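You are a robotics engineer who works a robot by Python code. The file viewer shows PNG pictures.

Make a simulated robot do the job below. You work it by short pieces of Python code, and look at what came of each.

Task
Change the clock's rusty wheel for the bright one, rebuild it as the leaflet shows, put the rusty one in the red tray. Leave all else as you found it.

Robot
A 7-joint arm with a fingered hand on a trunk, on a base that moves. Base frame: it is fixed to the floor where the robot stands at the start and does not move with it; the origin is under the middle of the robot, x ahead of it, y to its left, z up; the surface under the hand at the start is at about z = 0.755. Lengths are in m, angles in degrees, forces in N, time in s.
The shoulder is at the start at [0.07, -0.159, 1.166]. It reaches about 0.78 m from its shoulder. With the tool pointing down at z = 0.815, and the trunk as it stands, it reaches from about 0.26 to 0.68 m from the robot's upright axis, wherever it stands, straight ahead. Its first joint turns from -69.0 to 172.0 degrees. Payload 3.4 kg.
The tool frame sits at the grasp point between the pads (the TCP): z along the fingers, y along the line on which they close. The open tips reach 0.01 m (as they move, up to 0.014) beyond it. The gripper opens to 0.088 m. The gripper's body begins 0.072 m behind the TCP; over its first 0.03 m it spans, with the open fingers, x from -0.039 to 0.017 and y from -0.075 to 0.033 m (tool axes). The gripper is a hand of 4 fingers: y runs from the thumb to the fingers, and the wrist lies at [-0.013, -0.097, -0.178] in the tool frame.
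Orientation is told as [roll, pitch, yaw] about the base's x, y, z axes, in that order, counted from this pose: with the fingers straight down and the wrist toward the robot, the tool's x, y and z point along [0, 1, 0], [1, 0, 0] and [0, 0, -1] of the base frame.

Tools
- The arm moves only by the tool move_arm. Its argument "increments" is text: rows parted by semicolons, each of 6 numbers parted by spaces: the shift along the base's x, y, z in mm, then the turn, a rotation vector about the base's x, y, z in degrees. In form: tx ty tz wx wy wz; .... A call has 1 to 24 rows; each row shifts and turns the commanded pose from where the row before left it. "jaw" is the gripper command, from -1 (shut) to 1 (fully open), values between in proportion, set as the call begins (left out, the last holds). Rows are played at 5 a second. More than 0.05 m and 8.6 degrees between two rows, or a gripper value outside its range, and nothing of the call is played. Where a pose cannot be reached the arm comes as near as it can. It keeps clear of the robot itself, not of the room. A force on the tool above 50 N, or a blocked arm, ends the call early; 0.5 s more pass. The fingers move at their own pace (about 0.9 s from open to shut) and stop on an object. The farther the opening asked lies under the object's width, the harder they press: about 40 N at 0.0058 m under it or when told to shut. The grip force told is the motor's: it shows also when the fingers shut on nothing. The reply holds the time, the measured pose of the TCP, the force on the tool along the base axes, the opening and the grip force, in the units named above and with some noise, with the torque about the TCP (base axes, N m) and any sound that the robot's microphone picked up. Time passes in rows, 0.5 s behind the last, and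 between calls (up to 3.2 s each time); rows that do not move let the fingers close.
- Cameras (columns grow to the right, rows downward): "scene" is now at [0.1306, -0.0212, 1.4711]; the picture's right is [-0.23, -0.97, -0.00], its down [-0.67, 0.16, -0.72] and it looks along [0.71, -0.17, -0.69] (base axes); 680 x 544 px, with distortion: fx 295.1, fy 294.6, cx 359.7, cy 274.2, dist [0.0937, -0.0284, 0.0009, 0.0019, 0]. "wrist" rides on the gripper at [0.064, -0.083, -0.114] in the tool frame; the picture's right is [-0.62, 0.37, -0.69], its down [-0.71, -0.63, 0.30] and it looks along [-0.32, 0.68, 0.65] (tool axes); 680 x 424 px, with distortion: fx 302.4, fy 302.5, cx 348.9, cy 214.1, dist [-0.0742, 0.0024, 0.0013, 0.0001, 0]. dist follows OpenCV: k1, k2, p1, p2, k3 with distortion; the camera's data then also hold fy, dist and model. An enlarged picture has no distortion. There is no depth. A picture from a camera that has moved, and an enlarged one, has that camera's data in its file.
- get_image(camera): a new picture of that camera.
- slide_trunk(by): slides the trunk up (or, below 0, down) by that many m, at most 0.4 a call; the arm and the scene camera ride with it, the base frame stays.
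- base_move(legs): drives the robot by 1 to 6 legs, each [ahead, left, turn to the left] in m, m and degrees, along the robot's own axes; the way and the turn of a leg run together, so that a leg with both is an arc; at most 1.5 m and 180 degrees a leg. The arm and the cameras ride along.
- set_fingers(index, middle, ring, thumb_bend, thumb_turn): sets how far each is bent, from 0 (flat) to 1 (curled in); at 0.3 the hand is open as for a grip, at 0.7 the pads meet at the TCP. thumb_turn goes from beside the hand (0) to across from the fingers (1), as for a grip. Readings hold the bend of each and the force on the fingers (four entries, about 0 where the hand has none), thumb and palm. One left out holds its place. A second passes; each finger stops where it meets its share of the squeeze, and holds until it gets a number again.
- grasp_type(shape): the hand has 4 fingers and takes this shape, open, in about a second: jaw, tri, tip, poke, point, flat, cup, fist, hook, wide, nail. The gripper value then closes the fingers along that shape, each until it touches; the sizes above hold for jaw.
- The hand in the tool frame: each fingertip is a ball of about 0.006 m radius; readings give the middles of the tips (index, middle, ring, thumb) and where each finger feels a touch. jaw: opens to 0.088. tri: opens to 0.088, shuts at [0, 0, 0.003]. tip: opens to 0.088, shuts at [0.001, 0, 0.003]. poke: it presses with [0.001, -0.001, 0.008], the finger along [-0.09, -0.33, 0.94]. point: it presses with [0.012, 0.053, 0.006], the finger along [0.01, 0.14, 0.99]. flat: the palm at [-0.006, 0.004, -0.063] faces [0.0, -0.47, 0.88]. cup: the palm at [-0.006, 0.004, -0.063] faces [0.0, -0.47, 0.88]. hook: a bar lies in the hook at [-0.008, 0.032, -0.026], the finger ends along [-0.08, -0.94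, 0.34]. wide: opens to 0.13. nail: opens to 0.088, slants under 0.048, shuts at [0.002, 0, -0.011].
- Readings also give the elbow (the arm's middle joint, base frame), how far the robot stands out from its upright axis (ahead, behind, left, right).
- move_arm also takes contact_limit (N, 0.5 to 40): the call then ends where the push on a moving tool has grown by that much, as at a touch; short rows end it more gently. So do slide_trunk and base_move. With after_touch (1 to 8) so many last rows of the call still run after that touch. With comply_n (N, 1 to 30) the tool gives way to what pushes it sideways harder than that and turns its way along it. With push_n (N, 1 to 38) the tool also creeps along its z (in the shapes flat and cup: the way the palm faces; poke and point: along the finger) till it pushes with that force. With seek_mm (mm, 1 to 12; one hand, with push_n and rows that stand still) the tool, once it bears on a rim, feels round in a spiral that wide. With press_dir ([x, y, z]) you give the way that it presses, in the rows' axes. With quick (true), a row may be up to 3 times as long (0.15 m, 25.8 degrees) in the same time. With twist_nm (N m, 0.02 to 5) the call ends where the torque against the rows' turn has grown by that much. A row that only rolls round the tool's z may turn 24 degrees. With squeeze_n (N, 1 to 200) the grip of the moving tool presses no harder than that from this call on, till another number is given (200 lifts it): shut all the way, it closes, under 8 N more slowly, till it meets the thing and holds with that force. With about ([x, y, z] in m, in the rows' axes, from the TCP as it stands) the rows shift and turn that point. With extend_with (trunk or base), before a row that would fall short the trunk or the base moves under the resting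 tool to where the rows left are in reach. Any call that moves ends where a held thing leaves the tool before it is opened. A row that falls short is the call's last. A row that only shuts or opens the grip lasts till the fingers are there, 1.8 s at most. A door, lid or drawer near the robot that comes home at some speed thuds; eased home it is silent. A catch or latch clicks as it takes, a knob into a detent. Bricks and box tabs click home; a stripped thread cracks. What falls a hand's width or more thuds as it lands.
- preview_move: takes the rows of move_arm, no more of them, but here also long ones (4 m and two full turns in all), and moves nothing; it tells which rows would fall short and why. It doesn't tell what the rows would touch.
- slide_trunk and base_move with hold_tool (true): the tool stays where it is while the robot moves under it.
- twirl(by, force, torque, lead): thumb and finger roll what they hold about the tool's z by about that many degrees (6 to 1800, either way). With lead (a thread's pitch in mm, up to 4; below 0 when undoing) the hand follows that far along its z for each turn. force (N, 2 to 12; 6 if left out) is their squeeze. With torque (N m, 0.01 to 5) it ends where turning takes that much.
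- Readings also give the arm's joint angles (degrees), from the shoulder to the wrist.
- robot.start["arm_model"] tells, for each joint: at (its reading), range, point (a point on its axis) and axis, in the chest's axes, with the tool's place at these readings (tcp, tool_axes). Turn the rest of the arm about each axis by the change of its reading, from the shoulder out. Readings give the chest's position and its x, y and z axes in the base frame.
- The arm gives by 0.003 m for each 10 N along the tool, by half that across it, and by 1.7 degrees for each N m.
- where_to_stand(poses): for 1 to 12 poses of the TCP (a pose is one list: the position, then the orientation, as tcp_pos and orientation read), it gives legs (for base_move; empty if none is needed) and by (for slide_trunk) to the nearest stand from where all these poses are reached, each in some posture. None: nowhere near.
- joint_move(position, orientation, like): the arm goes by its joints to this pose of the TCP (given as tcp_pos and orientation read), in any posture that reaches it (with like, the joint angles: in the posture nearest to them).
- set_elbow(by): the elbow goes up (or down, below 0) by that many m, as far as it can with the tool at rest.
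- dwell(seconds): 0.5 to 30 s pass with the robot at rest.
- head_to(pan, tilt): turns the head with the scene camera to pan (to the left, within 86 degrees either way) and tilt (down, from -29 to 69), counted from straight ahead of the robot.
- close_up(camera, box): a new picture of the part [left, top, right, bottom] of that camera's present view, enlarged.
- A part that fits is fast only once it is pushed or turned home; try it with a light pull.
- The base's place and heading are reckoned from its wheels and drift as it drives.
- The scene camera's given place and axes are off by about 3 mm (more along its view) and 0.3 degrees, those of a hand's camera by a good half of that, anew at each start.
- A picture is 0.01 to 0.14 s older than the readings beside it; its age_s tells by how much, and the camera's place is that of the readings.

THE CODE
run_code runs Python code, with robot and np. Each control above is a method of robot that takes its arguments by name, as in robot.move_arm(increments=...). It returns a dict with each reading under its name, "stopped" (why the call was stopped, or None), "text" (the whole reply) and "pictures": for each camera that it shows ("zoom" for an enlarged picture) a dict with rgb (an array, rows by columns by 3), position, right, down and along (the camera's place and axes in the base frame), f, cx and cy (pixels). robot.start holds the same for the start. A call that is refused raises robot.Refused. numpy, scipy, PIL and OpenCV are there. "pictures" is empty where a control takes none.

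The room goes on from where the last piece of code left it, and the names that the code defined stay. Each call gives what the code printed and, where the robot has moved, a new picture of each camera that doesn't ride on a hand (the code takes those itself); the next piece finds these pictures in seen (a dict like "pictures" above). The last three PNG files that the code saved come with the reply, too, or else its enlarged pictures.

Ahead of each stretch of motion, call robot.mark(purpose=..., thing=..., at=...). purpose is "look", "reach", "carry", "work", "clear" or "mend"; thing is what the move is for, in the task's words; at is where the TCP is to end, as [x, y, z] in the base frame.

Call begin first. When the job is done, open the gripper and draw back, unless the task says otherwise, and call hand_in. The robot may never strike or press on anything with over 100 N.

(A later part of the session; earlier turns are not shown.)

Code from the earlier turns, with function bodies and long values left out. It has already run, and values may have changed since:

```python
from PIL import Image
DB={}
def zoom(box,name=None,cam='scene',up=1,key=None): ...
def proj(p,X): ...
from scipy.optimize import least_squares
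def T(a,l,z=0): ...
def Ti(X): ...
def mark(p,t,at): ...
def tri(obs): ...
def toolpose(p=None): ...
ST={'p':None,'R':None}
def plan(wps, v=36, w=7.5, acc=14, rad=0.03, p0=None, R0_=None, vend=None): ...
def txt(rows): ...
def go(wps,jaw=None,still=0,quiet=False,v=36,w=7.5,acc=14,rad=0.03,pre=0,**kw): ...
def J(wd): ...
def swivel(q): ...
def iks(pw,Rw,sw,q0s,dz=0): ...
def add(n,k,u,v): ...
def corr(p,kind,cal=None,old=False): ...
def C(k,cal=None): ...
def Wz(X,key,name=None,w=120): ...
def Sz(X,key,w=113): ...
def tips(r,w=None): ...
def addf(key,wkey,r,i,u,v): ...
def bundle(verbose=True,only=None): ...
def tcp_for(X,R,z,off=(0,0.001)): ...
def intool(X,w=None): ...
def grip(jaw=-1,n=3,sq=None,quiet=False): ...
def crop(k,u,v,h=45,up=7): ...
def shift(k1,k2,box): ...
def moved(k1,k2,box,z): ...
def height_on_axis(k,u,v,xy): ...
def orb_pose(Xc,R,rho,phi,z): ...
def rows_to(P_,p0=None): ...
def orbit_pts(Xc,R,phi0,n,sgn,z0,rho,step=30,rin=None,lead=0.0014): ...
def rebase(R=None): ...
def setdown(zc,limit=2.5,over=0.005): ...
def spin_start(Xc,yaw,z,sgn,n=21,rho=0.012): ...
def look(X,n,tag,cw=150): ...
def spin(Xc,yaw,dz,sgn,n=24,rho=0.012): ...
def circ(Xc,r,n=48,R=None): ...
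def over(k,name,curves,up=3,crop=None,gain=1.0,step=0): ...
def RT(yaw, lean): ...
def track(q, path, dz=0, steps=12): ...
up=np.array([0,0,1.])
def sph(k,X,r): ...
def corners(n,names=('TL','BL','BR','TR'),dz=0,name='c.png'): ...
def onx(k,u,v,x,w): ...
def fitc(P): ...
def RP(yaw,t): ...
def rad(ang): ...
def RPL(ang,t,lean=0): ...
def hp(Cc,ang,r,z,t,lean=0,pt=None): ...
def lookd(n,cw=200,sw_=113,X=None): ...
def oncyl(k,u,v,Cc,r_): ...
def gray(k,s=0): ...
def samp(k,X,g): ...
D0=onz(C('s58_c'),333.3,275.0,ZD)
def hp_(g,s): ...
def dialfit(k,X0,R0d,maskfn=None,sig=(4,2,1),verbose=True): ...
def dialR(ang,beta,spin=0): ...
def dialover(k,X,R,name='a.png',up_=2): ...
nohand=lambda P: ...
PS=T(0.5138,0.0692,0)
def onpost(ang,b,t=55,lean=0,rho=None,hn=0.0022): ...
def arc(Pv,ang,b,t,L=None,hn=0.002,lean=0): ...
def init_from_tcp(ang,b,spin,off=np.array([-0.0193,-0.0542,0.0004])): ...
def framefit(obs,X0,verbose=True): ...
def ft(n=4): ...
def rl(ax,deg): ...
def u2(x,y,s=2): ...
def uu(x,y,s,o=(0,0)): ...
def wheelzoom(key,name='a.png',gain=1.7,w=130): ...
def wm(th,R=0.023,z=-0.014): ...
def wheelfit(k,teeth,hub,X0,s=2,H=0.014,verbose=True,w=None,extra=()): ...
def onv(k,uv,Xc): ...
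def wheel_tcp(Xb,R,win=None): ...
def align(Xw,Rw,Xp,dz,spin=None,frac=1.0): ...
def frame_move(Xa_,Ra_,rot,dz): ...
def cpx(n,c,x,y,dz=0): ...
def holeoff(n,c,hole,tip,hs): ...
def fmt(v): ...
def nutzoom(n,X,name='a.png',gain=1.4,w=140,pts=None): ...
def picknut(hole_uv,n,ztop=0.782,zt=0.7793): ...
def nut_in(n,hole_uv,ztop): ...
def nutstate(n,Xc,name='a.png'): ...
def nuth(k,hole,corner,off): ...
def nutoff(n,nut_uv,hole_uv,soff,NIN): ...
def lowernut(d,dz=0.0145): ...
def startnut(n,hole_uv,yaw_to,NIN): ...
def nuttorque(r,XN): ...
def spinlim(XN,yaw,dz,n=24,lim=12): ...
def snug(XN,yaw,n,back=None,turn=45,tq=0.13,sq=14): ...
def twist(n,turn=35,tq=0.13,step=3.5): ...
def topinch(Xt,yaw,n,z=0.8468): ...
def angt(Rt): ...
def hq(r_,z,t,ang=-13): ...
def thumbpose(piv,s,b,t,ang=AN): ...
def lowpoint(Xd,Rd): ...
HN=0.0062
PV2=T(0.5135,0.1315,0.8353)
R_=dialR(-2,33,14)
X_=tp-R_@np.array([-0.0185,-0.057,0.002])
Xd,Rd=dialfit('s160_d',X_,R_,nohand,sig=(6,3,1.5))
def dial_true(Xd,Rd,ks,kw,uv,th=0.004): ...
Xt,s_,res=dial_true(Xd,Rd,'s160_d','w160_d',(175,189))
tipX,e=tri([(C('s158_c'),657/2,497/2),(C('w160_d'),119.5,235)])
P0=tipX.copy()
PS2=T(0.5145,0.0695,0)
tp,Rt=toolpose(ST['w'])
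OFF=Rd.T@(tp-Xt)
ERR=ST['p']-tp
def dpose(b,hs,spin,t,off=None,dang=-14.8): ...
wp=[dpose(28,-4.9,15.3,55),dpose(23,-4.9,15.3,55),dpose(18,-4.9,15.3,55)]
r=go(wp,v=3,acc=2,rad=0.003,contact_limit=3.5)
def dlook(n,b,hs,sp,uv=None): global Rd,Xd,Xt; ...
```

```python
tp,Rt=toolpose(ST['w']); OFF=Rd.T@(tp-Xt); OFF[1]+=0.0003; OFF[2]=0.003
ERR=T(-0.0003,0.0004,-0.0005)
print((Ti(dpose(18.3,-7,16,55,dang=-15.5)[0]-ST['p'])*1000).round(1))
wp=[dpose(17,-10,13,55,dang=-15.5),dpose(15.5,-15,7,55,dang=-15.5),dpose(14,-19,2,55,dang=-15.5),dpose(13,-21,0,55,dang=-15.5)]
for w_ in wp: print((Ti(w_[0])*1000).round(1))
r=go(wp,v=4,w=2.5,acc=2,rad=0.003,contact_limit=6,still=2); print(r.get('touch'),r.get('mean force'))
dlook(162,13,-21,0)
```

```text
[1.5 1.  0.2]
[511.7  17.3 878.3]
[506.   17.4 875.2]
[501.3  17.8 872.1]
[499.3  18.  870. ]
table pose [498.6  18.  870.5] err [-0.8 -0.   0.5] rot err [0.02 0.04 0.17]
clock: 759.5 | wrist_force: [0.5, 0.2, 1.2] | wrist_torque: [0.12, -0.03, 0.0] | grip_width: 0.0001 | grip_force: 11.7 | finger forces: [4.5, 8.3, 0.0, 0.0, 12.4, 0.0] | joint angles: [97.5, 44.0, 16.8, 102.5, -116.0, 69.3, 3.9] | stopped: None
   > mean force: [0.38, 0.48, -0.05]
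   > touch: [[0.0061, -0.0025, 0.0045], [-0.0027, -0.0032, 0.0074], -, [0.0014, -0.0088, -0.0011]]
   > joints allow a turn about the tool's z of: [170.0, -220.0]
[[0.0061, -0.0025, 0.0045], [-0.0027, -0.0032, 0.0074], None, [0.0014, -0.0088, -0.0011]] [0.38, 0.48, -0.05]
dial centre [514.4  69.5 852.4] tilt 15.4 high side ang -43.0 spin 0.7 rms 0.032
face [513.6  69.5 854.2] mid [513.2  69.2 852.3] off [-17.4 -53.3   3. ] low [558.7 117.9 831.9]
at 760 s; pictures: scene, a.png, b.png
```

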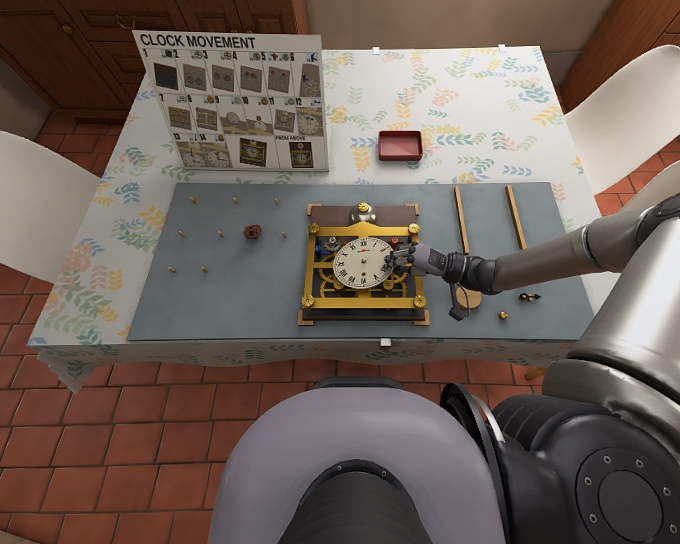

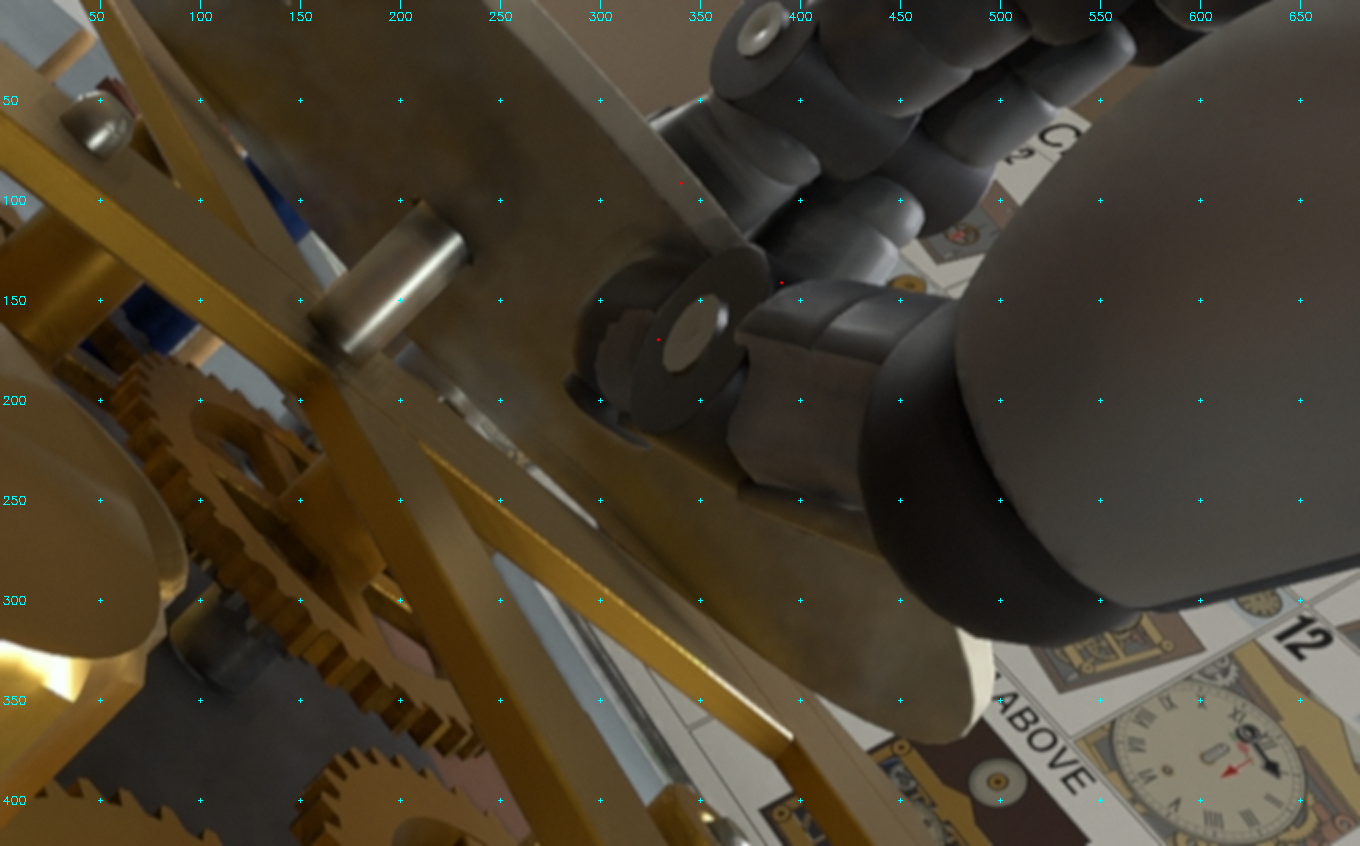

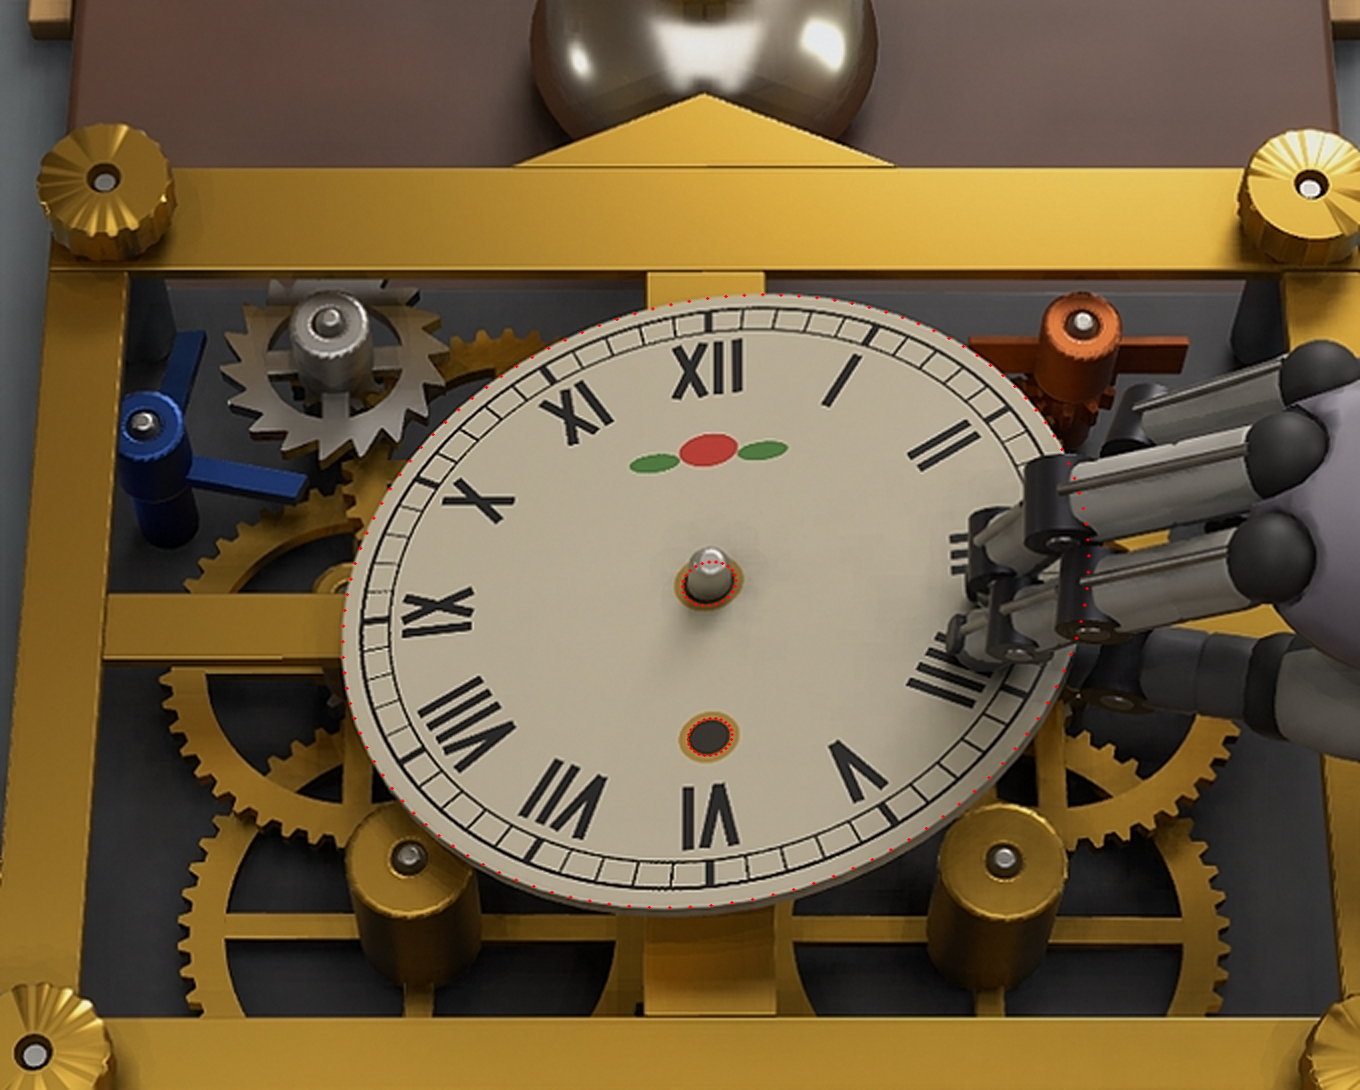

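```python
import linecache
ks_=[k for k in linecache.cache if not k.endswith('.py') or 'piece' in k or 'cell' in k]
print(len(ks_),ks_[:3],ks_[-3:])
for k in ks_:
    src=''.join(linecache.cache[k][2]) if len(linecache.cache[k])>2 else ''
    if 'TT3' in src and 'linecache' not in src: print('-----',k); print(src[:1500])
print(J(0.012))
```

```text
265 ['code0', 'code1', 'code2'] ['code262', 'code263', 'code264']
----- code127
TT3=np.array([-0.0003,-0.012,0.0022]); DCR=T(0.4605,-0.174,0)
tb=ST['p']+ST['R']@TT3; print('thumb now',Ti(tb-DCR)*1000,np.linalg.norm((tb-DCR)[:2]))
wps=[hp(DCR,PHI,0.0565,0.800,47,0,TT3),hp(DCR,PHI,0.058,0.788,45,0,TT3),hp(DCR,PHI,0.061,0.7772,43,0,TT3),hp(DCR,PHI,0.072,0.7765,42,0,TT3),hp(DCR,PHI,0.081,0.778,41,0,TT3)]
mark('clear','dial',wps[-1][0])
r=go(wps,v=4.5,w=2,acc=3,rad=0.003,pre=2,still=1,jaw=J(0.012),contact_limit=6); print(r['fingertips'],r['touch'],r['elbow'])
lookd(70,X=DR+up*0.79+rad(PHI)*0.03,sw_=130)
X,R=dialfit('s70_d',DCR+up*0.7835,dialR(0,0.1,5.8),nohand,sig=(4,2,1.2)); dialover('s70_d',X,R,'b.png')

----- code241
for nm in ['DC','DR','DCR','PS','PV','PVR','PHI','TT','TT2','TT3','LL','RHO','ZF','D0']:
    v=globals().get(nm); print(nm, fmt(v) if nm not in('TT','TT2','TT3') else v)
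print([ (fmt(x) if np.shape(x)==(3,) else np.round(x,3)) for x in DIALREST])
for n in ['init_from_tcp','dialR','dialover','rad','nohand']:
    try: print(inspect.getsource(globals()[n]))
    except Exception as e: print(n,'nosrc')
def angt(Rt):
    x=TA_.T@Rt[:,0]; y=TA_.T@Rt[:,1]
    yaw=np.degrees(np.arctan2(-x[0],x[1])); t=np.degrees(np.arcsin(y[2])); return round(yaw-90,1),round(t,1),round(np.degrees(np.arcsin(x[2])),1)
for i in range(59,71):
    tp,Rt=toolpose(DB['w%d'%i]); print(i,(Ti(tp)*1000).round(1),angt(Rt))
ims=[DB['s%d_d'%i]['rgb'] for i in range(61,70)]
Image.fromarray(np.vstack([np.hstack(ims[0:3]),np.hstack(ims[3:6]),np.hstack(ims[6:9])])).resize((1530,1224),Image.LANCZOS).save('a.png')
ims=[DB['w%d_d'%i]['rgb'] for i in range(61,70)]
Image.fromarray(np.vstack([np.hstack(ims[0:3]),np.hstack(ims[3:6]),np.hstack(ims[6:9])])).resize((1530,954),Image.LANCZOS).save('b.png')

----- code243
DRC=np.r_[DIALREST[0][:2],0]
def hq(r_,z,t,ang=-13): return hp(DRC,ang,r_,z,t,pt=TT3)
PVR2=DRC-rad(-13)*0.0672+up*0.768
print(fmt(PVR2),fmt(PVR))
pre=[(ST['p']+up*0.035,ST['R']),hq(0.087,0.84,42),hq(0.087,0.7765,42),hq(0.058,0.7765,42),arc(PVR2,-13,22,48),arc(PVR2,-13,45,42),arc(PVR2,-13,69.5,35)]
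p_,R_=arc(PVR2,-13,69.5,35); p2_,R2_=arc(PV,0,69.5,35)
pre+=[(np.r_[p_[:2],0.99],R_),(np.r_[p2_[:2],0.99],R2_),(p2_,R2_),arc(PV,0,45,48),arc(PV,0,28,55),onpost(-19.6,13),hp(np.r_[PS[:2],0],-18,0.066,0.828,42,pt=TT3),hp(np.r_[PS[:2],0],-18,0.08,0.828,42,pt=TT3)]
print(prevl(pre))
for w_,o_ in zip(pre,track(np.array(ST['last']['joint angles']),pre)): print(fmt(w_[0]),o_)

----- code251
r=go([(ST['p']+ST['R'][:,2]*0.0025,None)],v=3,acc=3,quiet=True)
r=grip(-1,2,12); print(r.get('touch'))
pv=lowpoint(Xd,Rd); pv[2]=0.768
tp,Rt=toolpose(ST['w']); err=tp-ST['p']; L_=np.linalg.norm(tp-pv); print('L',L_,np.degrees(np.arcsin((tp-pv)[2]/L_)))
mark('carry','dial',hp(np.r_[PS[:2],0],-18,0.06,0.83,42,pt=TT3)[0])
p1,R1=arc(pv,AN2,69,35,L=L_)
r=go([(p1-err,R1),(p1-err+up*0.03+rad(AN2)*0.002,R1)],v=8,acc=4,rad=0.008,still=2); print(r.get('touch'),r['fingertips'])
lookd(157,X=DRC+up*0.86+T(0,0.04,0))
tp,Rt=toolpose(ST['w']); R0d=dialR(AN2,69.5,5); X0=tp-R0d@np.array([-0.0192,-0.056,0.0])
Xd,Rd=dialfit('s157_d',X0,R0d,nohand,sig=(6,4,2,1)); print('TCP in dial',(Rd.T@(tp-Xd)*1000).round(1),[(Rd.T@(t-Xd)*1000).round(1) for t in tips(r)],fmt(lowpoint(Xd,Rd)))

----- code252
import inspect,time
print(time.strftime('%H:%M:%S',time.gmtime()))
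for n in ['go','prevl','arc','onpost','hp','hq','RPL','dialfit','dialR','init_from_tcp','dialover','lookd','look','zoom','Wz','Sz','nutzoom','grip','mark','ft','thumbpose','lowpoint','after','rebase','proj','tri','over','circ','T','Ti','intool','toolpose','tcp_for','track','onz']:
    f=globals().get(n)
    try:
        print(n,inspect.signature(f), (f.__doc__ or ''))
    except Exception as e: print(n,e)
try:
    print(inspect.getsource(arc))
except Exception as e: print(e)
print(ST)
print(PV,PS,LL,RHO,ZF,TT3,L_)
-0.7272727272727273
at 760 s; pictures: none, as the robot has not moved
```

```python
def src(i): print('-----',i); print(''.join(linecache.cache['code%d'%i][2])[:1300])
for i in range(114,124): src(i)
for i in range(59,67):
    tp,Rt=toolpose(DB['w%d'%i]); print(i,(Ti(tp)*1000).round(1),angt(Rt))
```

```text
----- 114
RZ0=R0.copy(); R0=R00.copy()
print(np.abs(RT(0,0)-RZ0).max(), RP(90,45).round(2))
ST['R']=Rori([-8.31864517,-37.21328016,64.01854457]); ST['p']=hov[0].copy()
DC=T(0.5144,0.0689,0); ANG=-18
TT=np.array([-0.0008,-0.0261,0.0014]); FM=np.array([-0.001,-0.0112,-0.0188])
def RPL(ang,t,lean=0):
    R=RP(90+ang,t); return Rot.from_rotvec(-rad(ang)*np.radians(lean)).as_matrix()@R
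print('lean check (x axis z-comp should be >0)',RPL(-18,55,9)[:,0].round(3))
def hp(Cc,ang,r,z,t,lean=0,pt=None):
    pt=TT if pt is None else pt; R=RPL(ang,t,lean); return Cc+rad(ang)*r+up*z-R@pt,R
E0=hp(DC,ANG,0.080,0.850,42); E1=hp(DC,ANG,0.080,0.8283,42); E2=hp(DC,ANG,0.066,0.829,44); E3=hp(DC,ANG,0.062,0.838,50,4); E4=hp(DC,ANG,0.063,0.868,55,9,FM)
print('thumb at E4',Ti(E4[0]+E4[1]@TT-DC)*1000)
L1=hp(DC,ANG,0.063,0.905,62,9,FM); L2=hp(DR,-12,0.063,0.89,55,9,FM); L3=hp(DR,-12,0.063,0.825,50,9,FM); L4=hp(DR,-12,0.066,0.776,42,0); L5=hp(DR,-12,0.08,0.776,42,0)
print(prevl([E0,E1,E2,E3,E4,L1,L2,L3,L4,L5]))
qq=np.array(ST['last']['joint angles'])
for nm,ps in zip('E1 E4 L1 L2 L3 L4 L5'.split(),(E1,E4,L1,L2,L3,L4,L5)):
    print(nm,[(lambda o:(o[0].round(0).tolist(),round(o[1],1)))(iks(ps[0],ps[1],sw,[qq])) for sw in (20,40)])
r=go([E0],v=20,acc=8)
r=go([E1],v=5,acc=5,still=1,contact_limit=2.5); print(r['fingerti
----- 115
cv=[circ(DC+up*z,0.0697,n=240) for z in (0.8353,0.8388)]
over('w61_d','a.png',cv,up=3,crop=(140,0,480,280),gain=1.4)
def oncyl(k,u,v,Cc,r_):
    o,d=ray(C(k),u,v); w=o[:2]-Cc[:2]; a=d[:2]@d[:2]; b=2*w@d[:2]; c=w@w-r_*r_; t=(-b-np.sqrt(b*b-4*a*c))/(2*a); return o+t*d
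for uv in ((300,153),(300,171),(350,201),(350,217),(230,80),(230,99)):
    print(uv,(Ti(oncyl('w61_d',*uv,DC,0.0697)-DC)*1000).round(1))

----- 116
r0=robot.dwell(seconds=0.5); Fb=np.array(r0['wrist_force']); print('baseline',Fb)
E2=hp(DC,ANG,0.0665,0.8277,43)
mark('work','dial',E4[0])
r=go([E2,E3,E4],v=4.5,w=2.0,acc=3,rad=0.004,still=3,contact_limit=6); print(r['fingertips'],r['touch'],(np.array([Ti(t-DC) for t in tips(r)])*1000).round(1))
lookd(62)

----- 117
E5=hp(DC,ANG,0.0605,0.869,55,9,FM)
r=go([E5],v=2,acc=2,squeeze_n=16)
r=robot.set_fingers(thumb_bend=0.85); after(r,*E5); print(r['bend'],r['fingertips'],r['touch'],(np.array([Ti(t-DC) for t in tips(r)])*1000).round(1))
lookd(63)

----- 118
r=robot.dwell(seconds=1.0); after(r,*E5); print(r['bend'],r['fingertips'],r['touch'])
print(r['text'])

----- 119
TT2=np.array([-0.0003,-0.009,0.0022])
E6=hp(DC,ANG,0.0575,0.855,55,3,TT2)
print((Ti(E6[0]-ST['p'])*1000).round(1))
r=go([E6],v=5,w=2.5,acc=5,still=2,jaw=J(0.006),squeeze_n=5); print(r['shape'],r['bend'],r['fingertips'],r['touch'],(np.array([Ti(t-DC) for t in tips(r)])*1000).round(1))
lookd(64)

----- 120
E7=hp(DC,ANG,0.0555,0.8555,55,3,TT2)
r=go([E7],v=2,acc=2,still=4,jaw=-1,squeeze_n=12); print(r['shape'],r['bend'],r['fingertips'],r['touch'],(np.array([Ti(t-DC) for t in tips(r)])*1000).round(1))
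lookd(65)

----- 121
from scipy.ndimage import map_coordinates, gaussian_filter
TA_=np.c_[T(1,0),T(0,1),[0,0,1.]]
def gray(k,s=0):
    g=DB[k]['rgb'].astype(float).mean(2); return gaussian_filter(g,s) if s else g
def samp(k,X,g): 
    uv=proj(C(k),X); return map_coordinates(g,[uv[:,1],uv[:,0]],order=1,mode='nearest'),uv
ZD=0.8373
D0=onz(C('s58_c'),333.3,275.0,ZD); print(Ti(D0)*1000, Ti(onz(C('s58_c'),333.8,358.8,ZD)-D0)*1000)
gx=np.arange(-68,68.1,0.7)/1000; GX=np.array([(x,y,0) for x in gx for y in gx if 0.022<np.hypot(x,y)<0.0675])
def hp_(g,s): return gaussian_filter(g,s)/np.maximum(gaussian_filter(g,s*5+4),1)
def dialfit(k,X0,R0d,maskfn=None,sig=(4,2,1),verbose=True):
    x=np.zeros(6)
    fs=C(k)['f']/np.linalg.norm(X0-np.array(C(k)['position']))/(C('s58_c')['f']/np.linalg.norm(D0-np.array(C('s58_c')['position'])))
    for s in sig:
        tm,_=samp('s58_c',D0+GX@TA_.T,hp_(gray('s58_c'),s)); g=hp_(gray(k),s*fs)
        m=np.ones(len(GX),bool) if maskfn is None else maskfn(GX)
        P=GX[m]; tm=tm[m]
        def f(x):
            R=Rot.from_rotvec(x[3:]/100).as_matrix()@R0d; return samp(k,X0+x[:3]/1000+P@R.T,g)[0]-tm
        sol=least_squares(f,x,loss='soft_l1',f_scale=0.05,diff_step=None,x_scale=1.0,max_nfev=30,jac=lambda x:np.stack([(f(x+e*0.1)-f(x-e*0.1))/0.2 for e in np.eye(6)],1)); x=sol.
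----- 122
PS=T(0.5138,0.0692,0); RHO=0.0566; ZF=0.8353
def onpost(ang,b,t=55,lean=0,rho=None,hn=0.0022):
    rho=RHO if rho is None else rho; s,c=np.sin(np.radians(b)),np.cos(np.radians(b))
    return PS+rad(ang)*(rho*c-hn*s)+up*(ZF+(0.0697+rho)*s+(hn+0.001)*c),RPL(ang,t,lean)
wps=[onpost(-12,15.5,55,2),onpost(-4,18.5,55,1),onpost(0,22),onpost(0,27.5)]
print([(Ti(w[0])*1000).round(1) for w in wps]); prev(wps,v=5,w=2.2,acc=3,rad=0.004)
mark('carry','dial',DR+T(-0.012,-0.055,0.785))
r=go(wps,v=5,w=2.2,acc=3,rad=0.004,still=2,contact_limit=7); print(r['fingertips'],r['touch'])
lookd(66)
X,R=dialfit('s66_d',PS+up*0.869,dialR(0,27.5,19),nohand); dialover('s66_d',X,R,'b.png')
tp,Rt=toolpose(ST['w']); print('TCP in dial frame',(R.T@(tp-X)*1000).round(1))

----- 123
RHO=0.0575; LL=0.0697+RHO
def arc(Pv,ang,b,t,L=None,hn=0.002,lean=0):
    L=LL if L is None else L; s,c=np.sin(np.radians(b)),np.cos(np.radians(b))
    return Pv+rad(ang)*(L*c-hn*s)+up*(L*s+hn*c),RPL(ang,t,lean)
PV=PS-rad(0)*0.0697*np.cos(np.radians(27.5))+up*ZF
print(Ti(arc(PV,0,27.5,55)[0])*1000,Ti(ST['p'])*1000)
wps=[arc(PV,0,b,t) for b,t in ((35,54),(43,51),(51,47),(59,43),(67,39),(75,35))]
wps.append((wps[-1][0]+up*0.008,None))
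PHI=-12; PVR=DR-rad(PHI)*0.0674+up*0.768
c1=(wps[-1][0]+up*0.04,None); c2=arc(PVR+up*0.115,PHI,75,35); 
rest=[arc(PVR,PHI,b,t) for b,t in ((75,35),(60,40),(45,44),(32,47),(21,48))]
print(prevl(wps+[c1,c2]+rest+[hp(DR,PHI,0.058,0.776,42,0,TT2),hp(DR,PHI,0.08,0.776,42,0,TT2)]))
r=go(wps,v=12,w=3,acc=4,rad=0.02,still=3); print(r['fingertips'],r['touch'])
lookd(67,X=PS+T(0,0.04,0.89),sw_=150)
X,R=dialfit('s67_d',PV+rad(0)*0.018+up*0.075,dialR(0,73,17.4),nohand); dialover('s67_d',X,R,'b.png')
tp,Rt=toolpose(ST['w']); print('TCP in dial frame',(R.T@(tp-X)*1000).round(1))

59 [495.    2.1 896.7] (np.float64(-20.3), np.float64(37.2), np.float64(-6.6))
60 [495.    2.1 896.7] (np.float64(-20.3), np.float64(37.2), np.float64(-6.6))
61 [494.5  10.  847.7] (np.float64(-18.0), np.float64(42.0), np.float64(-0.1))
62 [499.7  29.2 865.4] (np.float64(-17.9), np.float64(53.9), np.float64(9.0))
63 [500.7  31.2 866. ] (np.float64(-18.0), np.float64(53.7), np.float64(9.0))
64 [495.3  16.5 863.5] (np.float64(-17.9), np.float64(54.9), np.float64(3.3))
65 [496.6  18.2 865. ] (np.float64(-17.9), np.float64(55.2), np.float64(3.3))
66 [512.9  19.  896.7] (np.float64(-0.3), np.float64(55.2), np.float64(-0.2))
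at 760 s; pictures: none, as the robot has not moved
```

```python
TT4=np.array([-0.0004,-0.016,0.002]); DCC=T(0.5148,0.0692,0)
tb=ST['p']+ST['R']@TT4; print('thumb after opening',(Ti(tb-DCC)*1000).round(1),np.linalg.norm((tb-DCC)[:2]))
wp=[hp(DCC,-17,0.0585,0.850,52,0,TT4),hp(DCC,-17.5,0.060,0.838,47,0,TT4),hp(DCC,-18,0.063,0.8285,43,0,TT4),hp(DCC,-18,0.068,0.8275,42,0,TT4),hp(DCC,-18,0.081,0.828,42,0,TT4),hp(DCC,-18,0.082,0.852,42,0,TT4)]
for w_ in wp: print((Ti(w_[0])*1000).round(1),'finger',(Ti(w_[0]+w_[1]@np.array([0,0.016,0.003])-DCC)*1000).round(1))
print(len(plan(wp,4.5,2,3,0.003)[0]))
mark('clear','dial',wp[-1][0])
r=go(wp,v=4.5,w=2,acc=3,rad=0.003,pre=1,jaw=J(0.020),contact_limit=6); print(r.get('touch'),r['fingertips'])
lookd(163,X=PS+up*0.845,sw_=113)
Xd,Rd=dialfit('s163_d',D0,dialR(0,0.1,0),nohand,sig=(4,2,1)); dialover('s163_d',Xd,Rd,'b.png'); print(Ti(D0)*1000)
```

```text
thumb after opening [-17.1 -58.6 855.7] 0.06100811902645214
[499.7  21.3 863.8] finger [-11.5 -36.2 874.6]
[499.2  21.1 851.1] finger [-11.6 -35.6 860.7]
[498.1  19.2 840.9] finger [-12.4 -36.9 849.6]
[496.7  14.7 839.7] finger [-13.8 -41.3 848.2]
[492.6   2.3 840.2] finger [-17.9 -53.7 848.7]
[492.3   1.4 864.2] finger [-18.2 -54.6 872.7]
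18
table pose [4.926e+02 4.000e-01 8.658e+02] err [ 0.2 -1.   1.6] rot err [ 0.13  0.09 -0.03]
clock: 764.6 | wrist_force: [0.2, 0.6, -0.4] | wrist_torque: [0.0, 0.0, 0.0] | grip_width: 0.0187 | grip_force: 0.1 | finger forces: [0.0, 0.0, 0.0, 0.0, 0.0, 0.0] | joint angles: [108.5, 45.8, 9.6, 111.1, -113.6, 55.6, 2.9] | stopped: None
   > joints allow a turn about the tool's z of: [360.0, -230.0]
None [[0.0079, 0.0157, 0.0033], [-0.0064, 0.0161, 0.0026], [-0.021, -0.006, -0.0469], [0.0014, -0.0166, 0.0033]]
dial centre [514.   69.7 837.7] tilt 0.2 high side ang -81.1 spin 0.9 rms 0.016
[514.65538498  68.71668931 837.3       ]
at 765 s; pictures: scene, a.png, b.png
```

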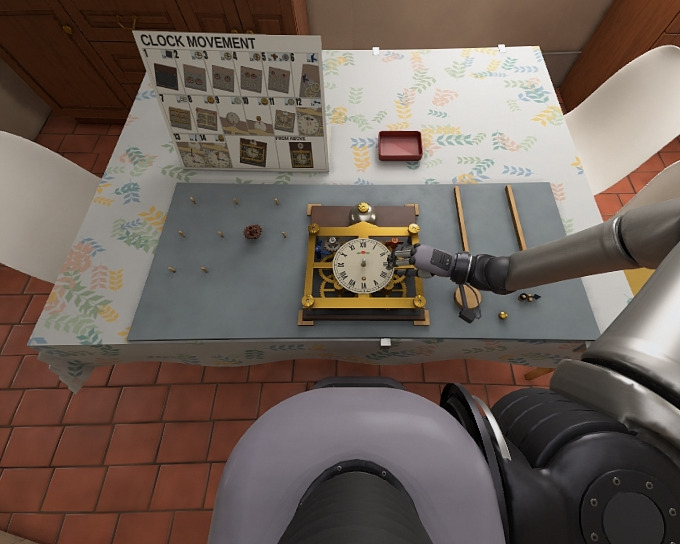

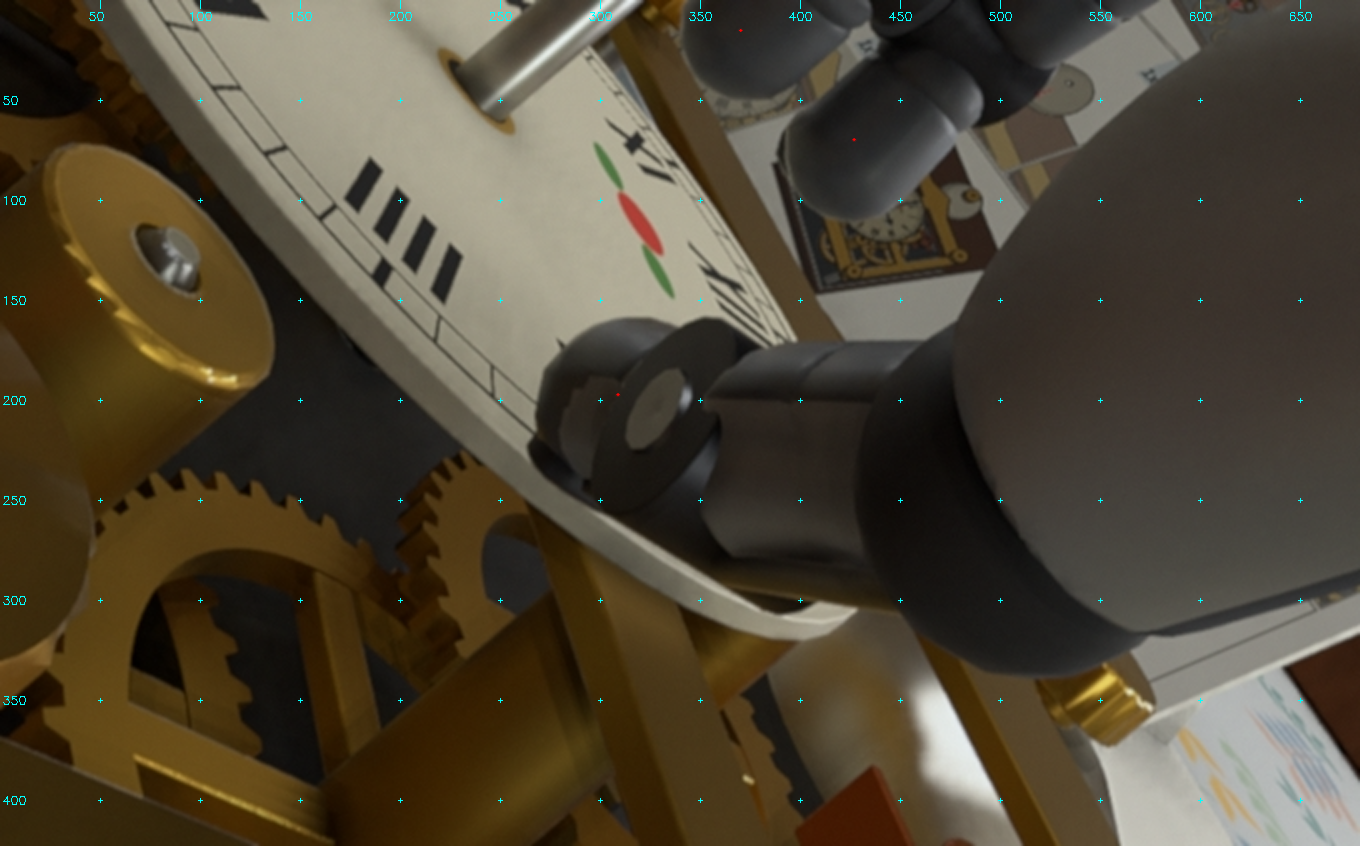

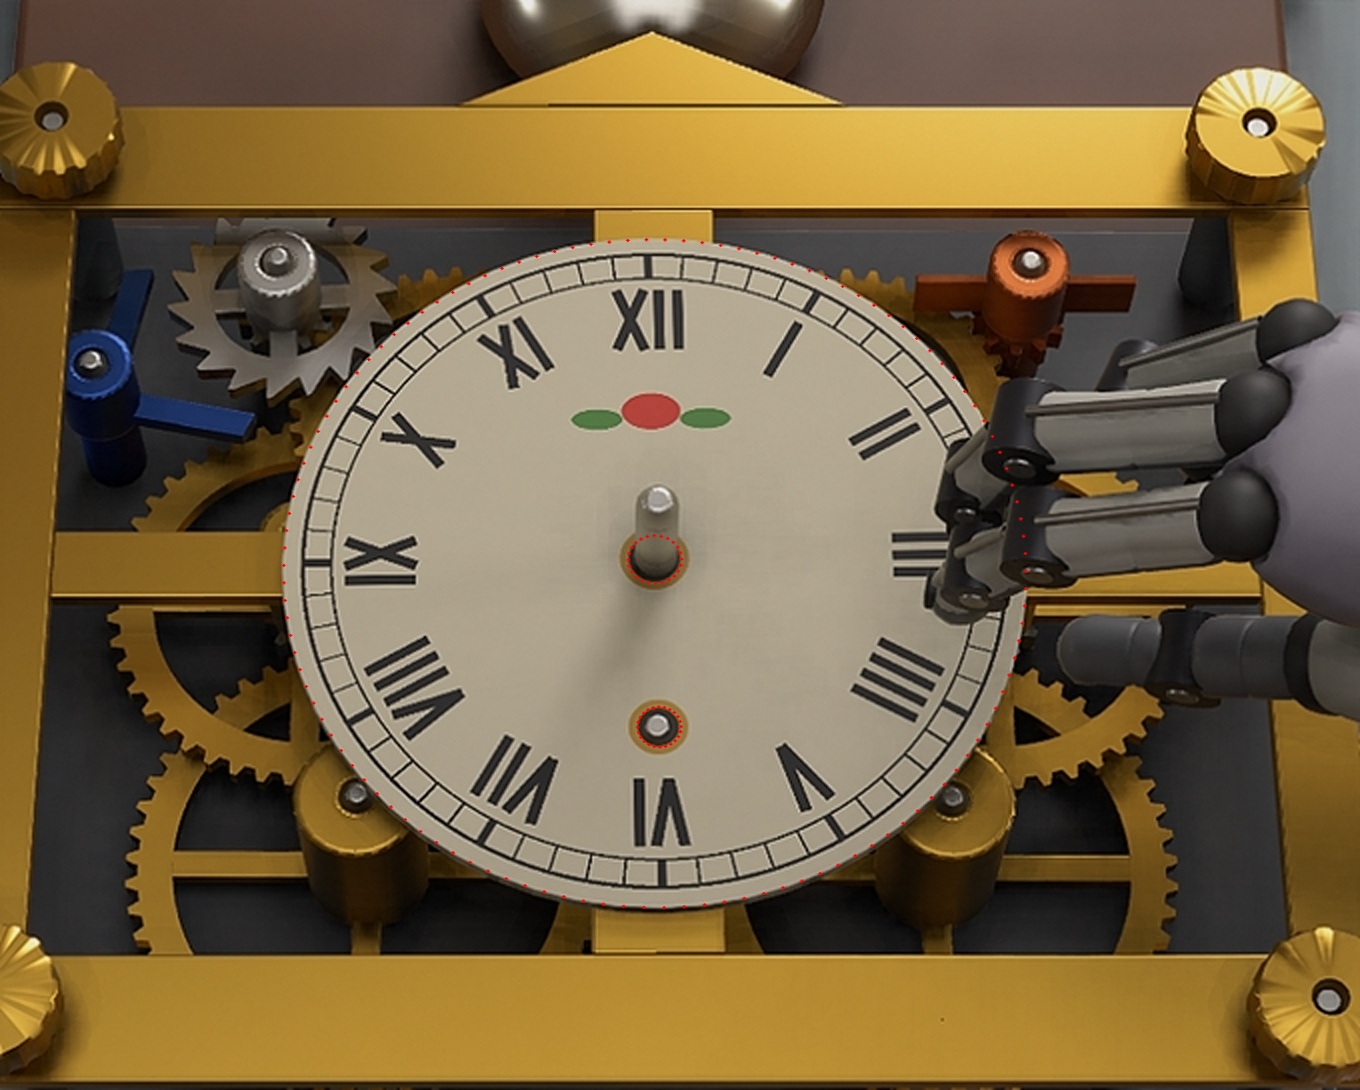

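```python
Sz(T(0.465,-0.295,0.78),'s163_r',w=100); Image.fromarray(DB['s163_r']['rgb']).resize((1360,1090),Image.LANCZOS).save('a.png')
p=zoom([172,128,335,176],key='leaf2'); print(p['rgb'].shape); Image.fromarray(p['rgb']).resize((p['rgb'].shape[1]*2,p['rgb'].shape[0]*2),Image.LANCZOS).save('b.png')
print([k for k in DB if k[0]=='s' and k[1:3] in('33','45','2_','3_','1_','0_')])
Image.fromarray(np.hstack([DB['s33_c']['rgb'],DB['s45_c']['rgb']])).save('c.png')
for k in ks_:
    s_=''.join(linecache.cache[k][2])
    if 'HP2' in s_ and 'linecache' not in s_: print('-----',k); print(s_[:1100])
```

```text
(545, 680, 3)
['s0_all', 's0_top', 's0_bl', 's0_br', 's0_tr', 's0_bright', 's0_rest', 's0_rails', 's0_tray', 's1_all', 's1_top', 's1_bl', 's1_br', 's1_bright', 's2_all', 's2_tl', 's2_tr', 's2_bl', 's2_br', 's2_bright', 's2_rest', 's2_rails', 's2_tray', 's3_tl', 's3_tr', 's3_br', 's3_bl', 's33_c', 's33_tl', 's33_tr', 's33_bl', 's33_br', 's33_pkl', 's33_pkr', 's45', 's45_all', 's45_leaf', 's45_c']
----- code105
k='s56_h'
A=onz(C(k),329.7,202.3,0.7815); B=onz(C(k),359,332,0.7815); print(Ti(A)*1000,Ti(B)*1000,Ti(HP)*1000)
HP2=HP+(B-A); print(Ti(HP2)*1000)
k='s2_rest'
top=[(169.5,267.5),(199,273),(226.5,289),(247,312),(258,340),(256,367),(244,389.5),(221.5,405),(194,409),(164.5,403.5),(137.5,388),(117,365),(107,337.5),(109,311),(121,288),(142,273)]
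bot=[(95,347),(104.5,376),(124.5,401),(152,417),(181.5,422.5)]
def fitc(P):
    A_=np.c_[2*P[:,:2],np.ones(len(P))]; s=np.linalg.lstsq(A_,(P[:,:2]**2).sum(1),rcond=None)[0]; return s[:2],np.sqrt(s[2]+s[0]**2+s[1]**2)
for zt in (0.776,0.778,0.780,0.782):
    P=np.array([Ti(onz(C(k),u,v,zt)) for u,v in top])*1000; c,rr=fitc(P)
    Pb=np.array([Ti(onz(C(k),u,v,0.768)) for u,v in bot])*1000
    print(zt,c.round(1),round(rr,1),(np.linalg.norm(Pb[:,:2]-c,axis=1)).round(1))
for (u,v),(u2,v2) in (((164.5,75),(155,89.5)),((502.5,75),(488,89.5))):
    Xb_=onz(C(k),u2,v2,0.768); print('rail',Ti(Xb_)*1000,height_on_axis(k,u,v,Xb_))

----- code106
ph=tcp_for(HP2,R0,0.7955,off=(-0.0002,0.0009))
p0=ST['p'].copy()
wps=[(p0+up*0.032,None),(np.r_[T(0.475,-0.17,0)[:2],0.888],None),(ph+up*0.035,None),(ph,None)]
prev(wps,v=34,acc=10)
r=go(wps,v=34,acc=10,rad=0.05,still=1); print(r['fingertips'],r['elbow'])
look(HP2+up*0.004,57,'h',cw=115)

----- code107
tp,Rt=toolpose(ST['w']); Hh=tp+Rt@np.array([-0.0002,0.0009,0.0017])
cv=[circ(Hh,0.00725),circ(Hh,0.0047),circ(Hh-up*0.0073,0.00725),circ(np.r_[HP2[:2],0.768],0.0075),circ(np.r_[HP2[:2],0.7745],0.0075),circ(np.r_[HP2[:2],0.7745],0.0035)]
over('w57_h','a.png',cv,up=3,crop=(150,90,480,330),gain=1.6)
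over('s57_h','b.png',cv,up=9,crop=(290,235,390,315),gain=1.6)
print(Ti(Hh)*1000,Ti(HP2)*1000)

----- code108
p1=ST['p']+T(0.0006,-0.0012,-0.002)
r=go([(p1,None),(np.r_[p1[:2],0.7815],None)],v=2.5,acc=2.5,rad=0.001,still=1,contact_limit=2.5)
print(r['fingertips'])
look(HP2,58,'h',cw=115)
at 765 s; pictures: a.png, b.png, c.png
```

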